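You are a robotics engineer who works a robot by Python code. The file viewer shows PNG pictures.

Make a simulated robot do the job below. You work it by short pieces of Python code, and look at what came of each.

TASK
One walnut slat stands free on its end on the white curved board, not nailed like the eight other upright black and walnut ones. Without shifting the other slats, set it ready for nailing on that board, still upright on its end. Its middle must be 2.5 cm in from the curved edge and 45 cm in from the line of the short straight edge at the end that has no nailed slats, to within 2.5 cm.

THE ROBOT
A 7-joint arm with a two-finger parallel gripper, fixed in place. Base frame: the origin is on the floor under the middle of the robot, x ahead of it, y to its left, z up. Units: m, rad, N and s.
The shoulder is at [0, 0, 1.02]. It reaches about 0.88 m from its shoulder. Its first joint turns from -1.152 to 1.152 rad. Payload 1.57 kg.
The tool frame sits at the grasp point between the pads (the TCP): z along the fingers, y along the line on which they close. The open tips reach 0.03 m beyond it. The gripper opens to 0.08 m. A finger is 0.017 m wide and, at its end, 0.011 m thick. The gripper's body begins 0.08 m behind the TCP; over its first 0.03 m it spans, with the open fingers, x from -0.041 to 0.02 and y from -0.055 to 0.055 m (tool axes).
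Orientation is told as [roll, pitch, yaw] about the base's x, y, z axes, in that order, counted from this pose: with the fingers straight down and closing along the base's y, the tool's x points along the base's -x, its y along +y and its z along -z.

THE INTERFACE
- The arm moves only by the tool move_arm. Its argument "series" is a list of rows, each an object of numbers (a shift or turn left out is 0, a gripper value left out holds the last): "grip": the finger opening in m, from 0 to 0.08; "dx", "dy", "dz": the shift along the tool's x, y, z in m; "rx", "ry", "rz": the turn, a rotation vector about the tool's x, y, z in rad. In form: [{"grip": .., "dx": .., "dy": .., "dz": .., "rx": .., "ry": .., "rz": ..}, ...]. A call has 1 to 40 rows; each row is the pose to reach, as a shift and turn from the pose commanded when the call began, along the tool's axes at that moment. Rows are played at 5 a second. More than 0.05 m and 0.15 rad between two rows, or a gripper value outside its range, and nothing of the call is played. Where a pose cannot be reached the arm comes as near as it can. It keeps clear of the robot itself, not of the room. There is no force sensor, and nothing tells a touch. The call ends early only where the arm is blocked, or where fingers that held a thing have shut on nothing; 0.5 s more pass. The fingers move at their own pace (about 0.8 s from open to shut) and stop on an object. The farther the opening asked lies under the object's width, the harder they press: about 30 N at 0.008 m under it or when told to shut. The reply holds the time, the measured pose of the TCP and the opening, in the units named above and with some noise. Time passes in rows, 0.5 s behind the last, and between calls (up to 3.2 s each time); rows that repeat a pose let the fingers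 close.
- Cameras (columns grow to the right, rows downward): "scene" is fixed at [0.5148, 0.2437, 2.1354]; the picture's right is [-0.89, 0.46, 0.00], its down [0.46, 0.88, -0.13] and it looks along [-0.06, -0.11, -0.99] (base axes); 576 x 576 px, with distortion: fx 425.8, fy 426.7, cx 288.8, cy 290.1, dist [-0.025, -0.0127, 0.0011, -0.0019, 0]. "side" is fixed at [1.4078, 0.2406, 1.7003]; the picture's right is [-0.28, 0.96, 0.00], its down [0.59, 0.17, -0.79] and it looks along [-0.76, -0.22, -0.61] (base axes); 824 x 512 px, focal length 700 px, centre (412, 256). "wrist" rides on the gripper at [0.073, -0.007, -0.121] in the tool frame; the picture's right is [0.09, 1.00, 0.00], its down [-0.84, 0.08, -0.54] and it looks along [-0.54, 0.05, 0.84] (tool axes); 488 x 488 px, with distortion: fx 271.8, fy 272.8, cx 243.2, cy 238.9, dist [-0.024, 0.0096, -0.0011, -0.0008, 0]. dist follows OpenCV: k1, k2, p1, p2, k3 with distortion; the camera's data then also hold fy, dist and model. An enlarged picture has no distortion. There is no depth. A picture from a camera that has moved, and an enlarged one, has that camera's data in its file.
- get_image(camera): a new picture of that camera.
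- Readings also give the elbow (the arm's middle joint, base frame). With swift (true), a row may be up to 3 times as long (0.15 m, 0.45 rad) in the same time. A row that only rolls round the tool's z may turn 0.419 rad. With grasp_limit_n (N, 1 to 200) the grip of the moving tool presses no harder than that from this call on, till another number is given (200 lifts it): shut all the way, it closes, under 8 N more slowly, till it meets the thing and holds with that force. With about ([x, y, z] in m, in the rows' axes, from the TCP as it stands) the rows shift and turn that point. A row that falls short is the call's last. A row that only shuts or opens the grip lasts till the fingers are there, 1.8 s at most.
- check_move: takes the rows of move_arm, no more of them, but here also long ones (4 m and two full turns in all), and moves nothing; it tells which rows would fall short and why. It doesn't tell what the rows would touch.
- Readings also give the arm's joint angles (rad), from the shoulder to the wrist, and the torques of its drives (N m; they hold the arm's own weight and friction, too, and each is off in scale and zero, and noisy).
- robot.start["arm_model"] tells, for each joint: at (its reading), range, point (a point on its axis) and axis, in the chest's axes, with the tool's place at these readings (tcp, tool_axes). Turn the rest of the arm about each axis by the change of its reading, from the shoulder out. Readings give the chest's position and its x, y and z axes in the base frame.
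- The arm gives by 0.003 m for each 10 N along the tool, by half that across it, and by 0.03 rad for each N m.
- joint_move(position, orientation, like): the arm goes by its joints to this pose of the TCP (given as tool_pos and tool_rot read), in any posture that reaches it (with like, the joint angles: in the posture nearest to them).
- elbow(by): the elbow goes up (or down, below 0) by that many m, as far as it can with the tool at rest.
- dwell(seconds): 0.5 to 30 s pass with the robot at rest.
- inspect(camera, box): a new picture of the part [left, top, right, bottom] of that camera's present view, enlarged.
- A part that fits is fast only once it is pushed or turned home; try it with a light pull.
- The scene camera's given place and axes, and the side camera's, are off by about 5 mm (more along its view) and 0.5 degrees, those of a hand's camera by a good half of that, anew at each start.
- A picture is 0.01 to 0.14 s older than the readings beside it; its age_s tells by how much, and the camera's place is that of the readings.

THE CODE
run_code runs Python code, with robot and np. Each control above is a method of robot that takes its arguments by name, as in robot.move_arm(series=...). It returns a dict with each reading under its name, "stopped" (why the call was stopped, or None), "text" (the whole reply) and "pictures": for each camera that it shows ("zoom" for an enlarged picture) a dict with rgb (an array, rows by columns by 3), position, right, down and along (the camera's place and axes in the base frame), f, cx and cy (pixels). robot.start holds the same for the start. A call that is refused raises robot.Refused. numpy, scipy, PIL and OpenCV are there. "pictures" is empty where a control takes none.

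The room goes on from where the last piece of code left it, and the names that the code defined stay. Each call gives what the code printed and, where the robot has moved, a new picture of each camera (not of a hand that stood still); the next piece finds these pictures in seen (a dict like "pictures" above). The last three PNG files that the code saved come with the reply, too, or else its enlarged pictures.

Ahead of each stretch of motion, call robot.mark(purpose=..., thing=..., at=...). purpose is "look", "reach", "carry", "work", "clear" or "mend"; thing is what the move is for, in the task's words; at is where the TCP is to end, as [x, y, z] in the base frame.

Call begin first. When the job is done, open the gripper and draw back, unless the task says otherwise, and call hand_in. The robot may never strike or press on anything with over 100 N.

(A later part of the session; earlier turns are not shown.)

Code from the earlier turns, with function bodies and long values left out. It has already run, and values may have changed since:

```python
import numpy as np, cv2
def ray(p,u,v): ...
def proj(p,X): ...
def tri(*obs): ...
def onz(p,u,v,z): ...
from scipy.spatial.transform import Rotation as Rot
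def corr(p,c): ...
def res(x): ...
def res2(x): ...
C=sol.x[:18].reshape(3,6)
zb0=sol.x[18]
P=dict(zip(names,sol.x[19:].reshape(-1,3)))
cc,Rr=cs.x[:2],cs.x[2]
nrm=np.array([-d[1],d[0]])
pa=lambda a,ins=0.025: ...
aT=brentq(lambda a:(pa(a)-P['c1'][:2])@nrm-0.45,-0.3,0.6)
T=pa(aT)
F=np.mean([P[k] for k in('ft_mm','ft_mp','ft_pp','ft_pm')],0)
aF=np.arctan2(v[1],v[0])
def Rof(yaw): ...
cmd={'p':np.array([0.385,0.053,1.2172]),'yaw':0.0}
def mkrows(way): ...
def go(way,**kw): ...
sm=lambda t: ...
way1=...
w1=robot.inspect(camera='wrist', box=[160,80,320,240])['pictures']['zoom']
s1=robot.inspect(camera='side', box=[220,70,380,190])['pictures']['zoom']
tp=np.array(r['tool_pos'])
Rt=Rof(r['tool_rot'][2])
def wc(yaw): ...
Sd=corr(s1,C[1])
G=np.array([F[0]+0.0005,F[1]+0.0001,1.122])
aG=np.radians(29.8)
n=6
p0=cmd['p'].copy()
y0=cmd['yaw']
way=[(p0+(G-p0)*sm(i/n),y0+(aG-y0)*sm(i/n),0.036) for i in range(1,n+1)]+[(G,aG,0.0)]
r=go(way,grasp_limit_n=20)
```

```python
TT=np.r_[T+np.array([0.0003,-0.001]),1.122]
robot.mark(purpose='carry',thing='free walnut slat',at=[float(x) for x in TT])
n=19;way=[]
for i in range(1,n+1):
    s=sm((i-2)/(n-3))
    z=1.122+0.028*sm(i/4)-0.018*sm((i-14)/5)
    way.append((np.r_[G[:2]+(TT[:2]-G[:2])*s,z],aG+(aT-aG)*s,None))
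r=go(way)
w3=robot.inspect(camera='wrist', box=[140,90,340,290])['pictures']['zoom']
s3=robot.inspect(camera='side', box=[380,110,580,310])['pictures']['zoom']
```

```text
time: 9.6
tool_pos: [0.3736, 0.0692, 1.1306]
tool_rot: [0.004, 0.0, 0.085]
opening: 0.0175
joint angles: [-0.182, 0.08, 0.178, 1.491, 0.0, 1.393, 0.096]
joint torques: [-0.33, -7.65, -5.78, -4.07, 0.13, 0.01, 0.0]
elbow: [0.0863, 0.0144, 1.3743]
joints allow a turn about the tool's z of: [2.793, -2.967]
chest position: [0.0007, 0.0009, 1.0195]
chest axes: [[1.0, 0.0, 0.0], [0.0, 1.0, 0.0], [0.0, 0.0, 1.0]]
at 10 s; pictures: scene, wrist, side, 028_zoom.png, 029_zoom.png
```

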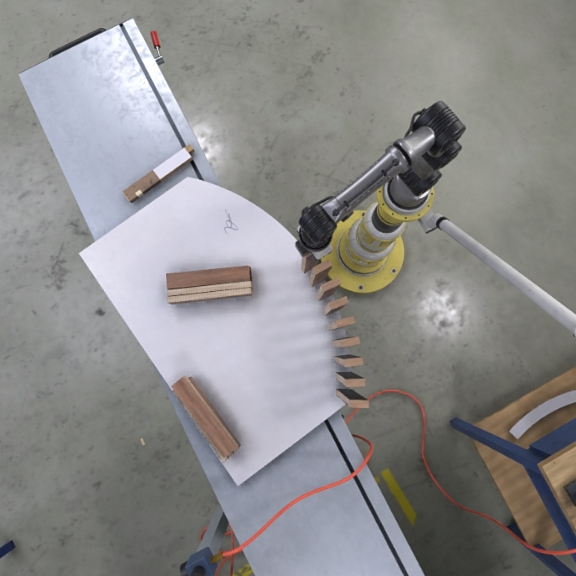

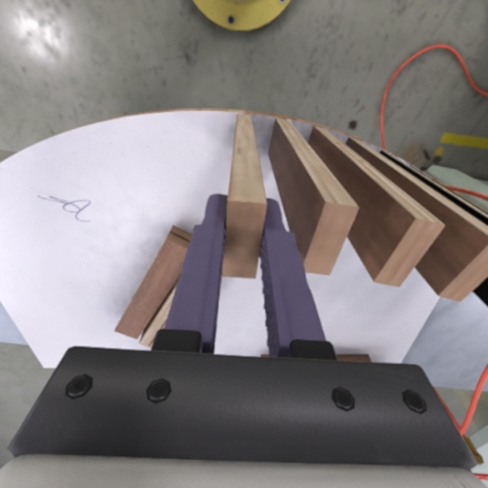

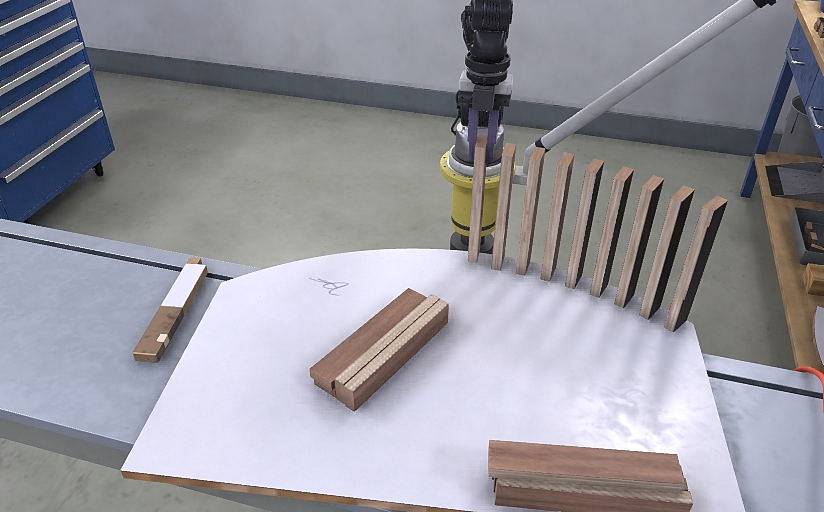

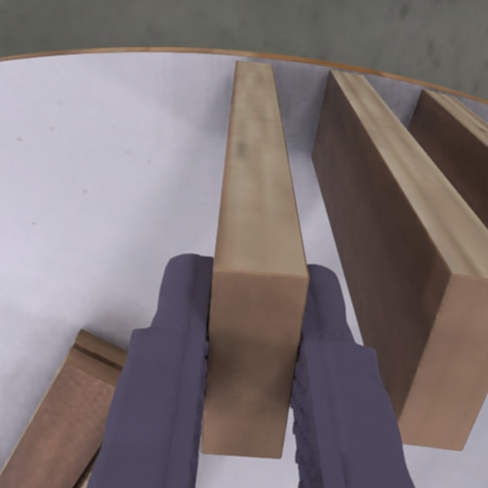

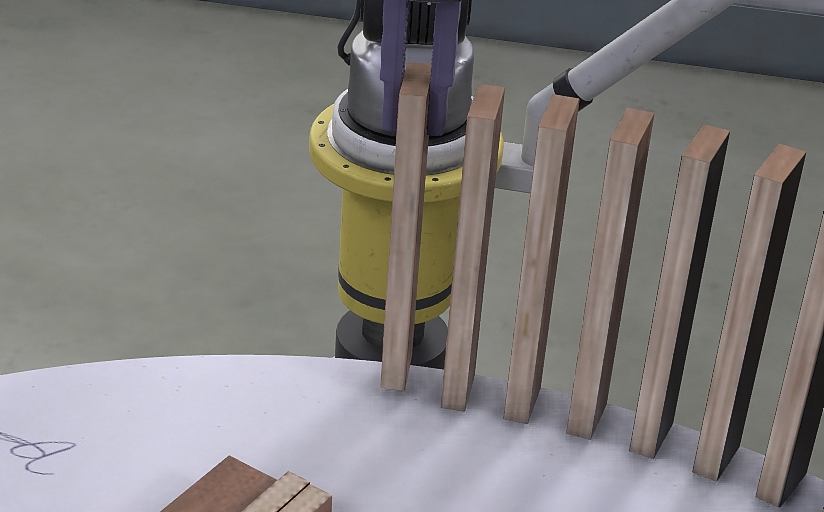

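```python
W=corr(w3,wc(aT));zf_=zb0+r['tool_pos'][2]-1.1211
ft=np.array([onz(W,u,v,zf_) for u,v in[(236,61),(271,64)]])
ed=np.array([onz(W,u,v,zb0) for u,v in[(150,52),(200,54),(232,56),(280,60),(320,65)]])
fs=np.array([onz(corr(s3,C[1]),u,v,zf_) for u,v in[(381,388),(405,390)]])
print(ft.round(4),fs.round(4),ed.round(4),sep='\n')
print('edge inset',Rr-np.linalg.norm(ed[:,:2]-cc,axis=1),'foot inset',Rr-np.linalg.norm(ft[:,:2]-cc,axis=1))
m=np.r_[ft,fs].mean(0);print(m,Rr-np.linalg.norm(m[:2]-cc),(m[:2]-P['c1'][:2])@nrm)
```

```text
[[0.3546 0.057  0.8987]
 [0.3528 0.0742 0.8987]]
[[0.395  0.0616 0.8987]
 [0.3925 0.0788 0.8987]]
[[0.3596 0.0139 0.8892]
 [0.356  0.0387 0.8892]
 [0.3541 0.0547 0.8892]
 [0.3515 0.0788 0.8892]
 [0.3502 0.0992 0.8892]]
edge inset [0.00230344 0.00258604 0.00257354 0.00223872 0.00200208] foot inset [0.00330243 0.003141  ]
[0.37372182 0.06785888 0.89866452] 0.023451463811349882 0.44774927384393926
at 10 s; pictures: none, as the robot has not moved
```

```python
TP=TT+np.array([0.0025,0.0008,-0.0002]);p0=cmd['p'].copy();n=5
robot.mark(purpose='carry',thing='free walnut slat',at=[float(x) for x in TP])
way=[(np.r_[p0[:2]+(TP[:2]-p0[:2])*sm(i/3),p0[2]+(TP[2]-p0[2])*sm(i/n)],aT,None) for i in range(1,n+1)]
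r=go(way)
w4=robot.inspect(camera='wrist', box=[140,90,340,290])['pictures']['zoom']
s4=robot.inspect(camera='side', box=[380,110,580,310])['pictures']['zoom']
s5=robot.inspect(camera='side', box=[430,220,560,300])['pictures']['zoom']
```

```text
time: 10.8
tool_pos: [0.3767, 0.0705, 1.1216]
tool_rot: [0.004, 0.0, 0.087]
opening: 0.0175
joint angles: [-0.183, 0.084, 0.19, 1.503, 0.0, 1.365, 0.096]
joint torques: [-0.12, -8.16, -5.85, -4.21, 0.06, -0.01, 0.01]
elbow: [0.0926, 0.0158, 1.3737]
joints allow a turn about the tool's z of: [2.793, -2.967]
chest position: [0.0007, 0.0009, 1.0195]
chest axes: [[1.0, 0.0, 0.0], [0.0, 1.0, 0.0], [0.0, 0.0, 1.0]]
at 11 s; pictures: scene, wrist, side, 032_zoom.png, 033_zoom.png, 034_zoom.png
```

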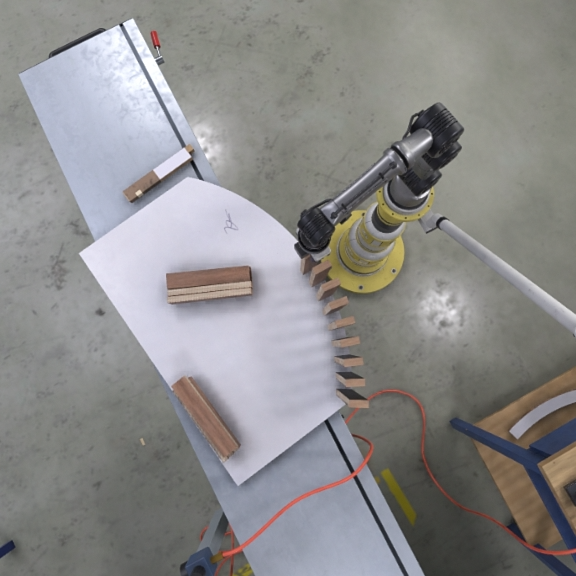

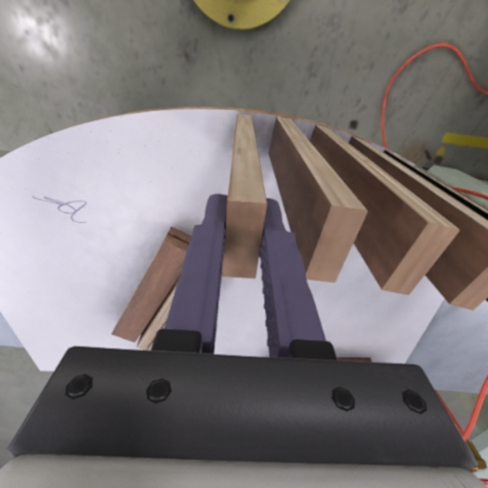

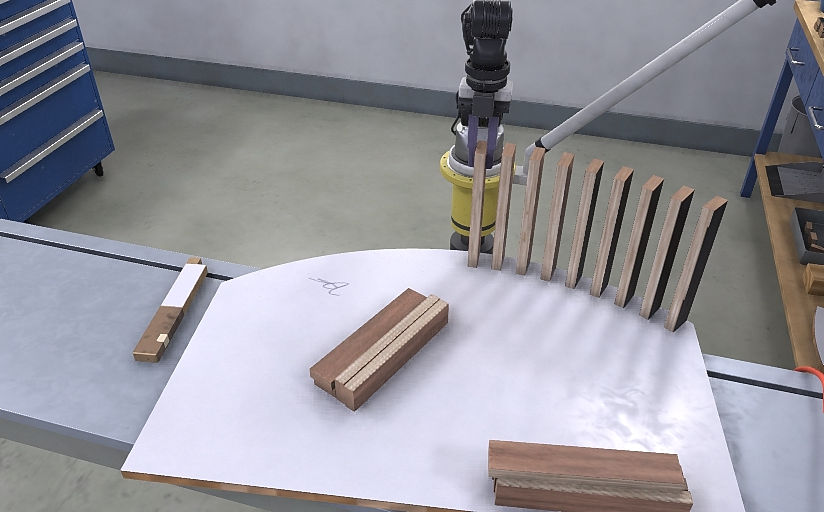

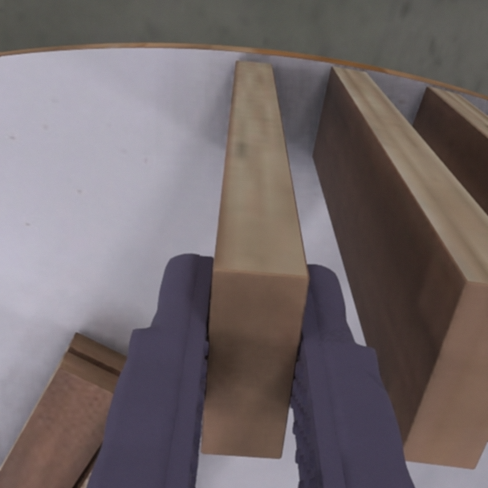

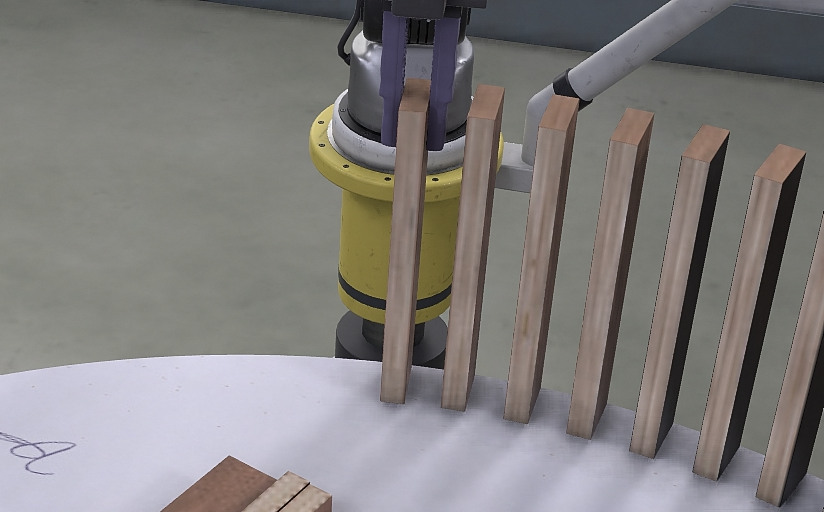

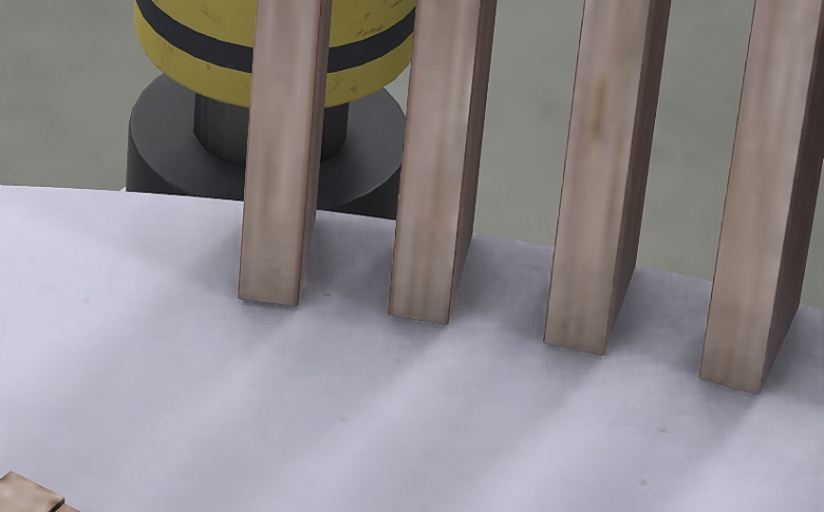

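```python
TQ=TP+np.array([0,0,-0.0007])
robot.mark(purpose='clear',thing='free walnut slat',at=[float(TQ[0]),float(TQ[1]),1.25])
r=go([(TQ,aT,None),(TQ,aT,0.015),(TQ,aT,0.021),(TQ,aT,0.026),(TQ,aT,0.031)])
w5=robot.inspect(camera='wrist', box=[140,90,340,290])['pictures']['zoom']
s6=robot.inspect(camera='side', box=[420,100,560,190])['pictures']['zoom']
```

```text
time: 12.1
tool_pos: [0.3767, 0.0704, 1.1211]
tool_rot: [0.004, -0.001, 0.087]
opening: 0.0314
joint angles: [-0.183, 0.084, 0.192, 1.504, 0.0, 1.361, 0.096]
joint torques: [-0.12, -7.24, -5.41, -3.94, 0.09, 0.04, 0.02]
elbow: [0.0926, 0.0158, 1.3737]
joints allow a turn about the tool's z of: [2.793, -2.967]
chest position: [0.0007, 0.0009, 1.0195]
chest axes: [[1.0, 0.0, 0.0], [0.0, 1.0, 0.0], [0.0, 0.0, 1.0]]
at 12 s; pictures: scene, wrist, side, 037_zoom.png, 038_zoom.png
```

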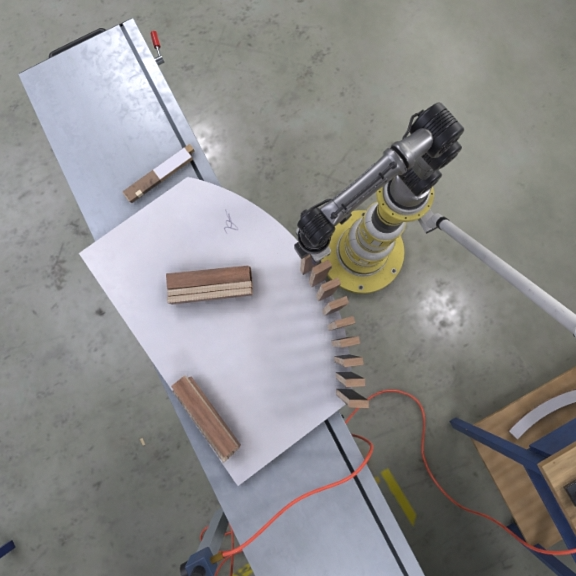

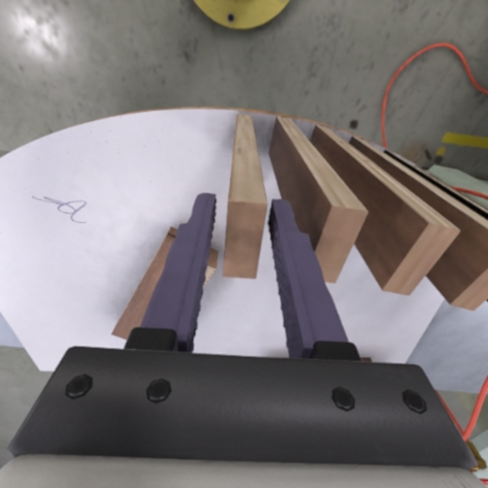

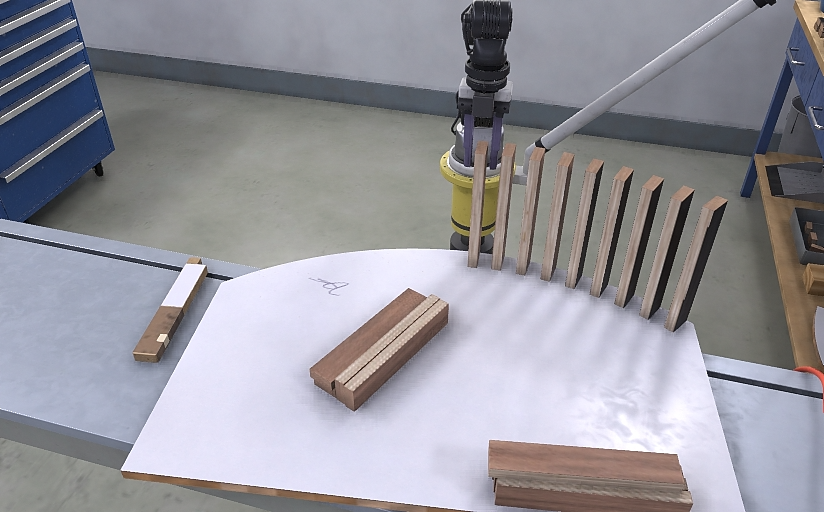

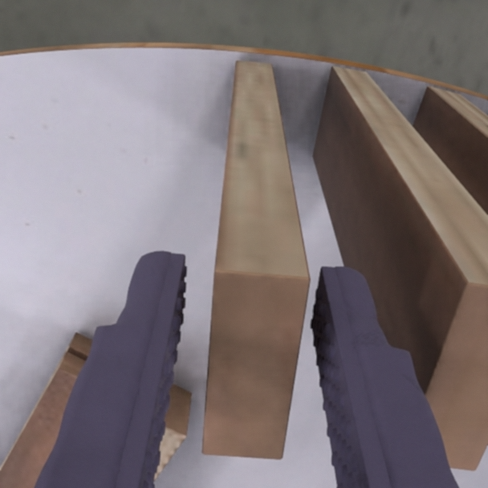

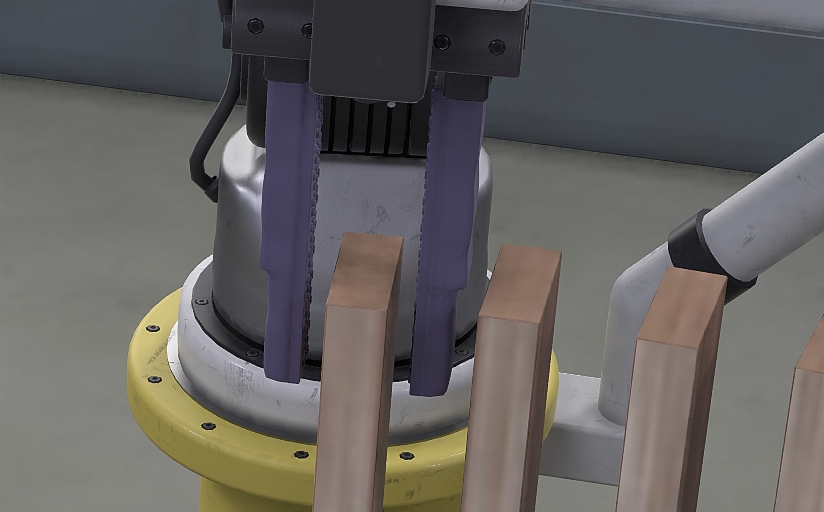

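```python
n=10;way=[]
for i in range(1,n+1):
    z=TQ[2]+(1.26-TQ[2])*sm(i/n)
    way.append((np.r_[TQ[:2],z],aT,0.08 if i>=8 else None))
robot.mark(purpose='clear',thing='free walnut slat',at=[float(TQ[0]),float(TQ[1]),1.26])
r=go(way)
w6=robot.inspect(camera='wrist', box=[190,70,330,210])['pictures']['zoom']
s7=robot.inspect(camera='side', box=[380,110,580,310])['pictures']['zoom']
```

```text
time: 14.5
tool_pos: [0.3764, 0.0687, 1.259]
tool_rot: [0.004, -0.001, 0.087]
opening: 0.0799
joint angles: [-0.182, 0.241, -0.023, 1.075, 0.0, 1.847, 0.096]
joint torques: [-0.37, -7.44, -5.08, -3.79, 0.07, 0.1, 0.05]
elbow: [0.111, 0.021, 1.3768]
joints allow a turn about the tool's z of: [2.793, -2.967]
chest position: [0.0007, 0.0009, 1.0195]
chest axes: [[1.0, 0.0, 0.0], [0.0, 1.0, 0.0], [0.0, 0.0, 1.0]]
at 14 s; pictures: scene, wrist, side, 041_zoom.png, 042_zoom.png
```

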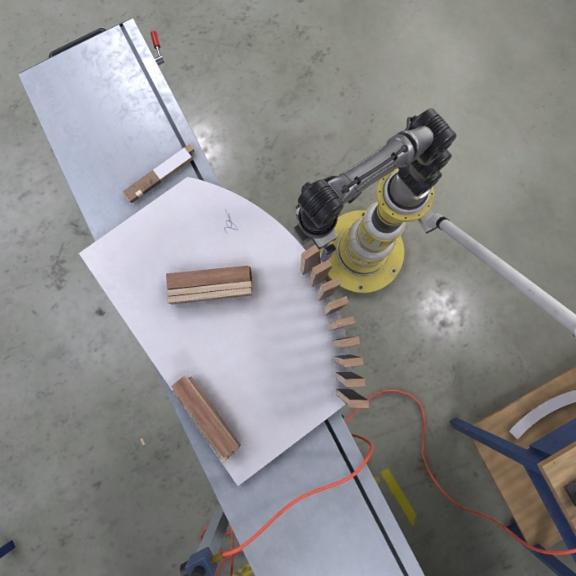

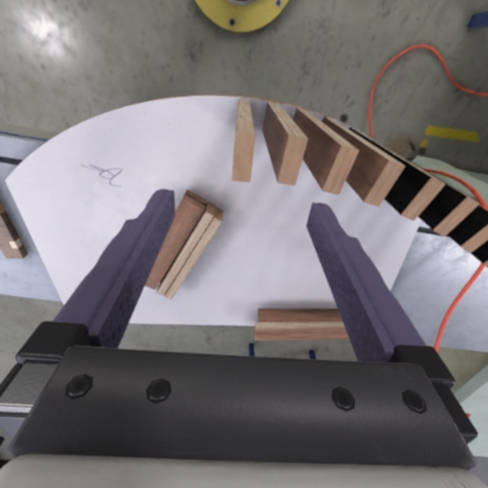

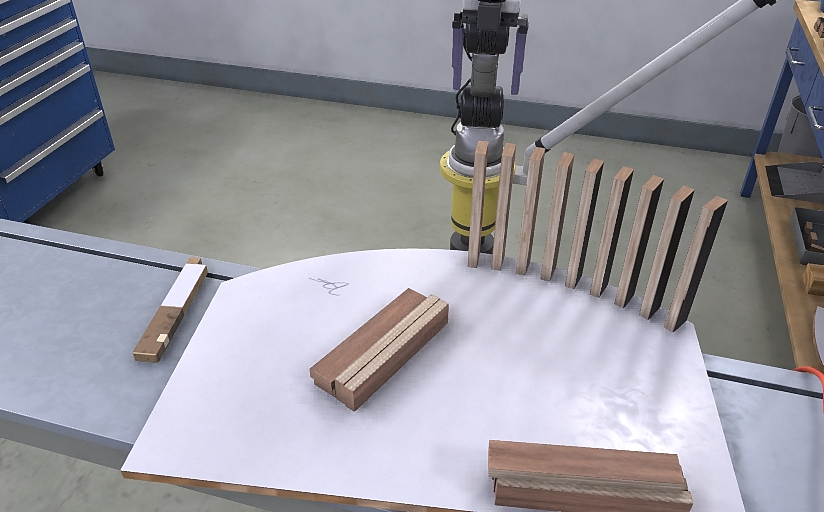

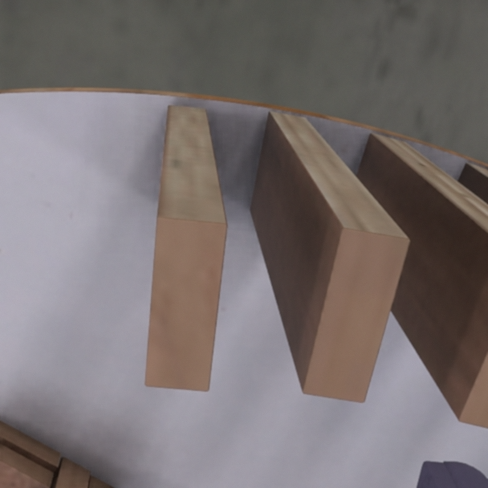

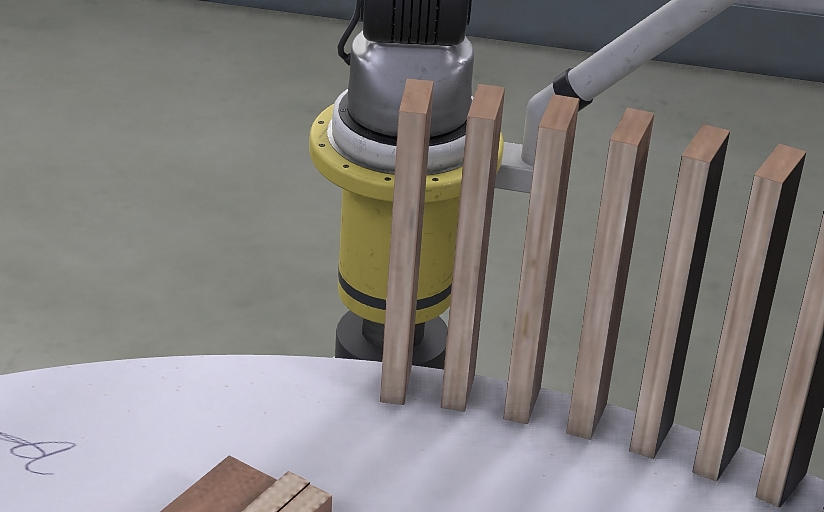

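```python
W=corr(w6,wc(aT));Sd=corr(s7,C[1])
Q=np.array([tri((W,*a),(Sd,*b))[0] for a,b in[((157,216),(406,79)),((226,223),(433,81)),((209,391),(427,113)),((145,386),(399,111))]])
m=Q.mean(0);print(Q,m,'from curve',Rr-np.linalg.norm(m[:2]-cc),'from short edge',(m[:2]-P['c1'][:2])@nrm)
```

```text
[[0.3566 0.0587 1.1296]
 [0.355  0.0763 1.1299]
 [0.3992 0.0808 1.1304]
 [0.4011 0.063  1.1301]] [0.377975 0.0697   1.13    ] from curve 0.02785360515131352 from short edge 0.4489290627928324
at 14 s; pictures: none, as the robot has not moved
```

Request:
hand_in()

```text
Handed in.
```

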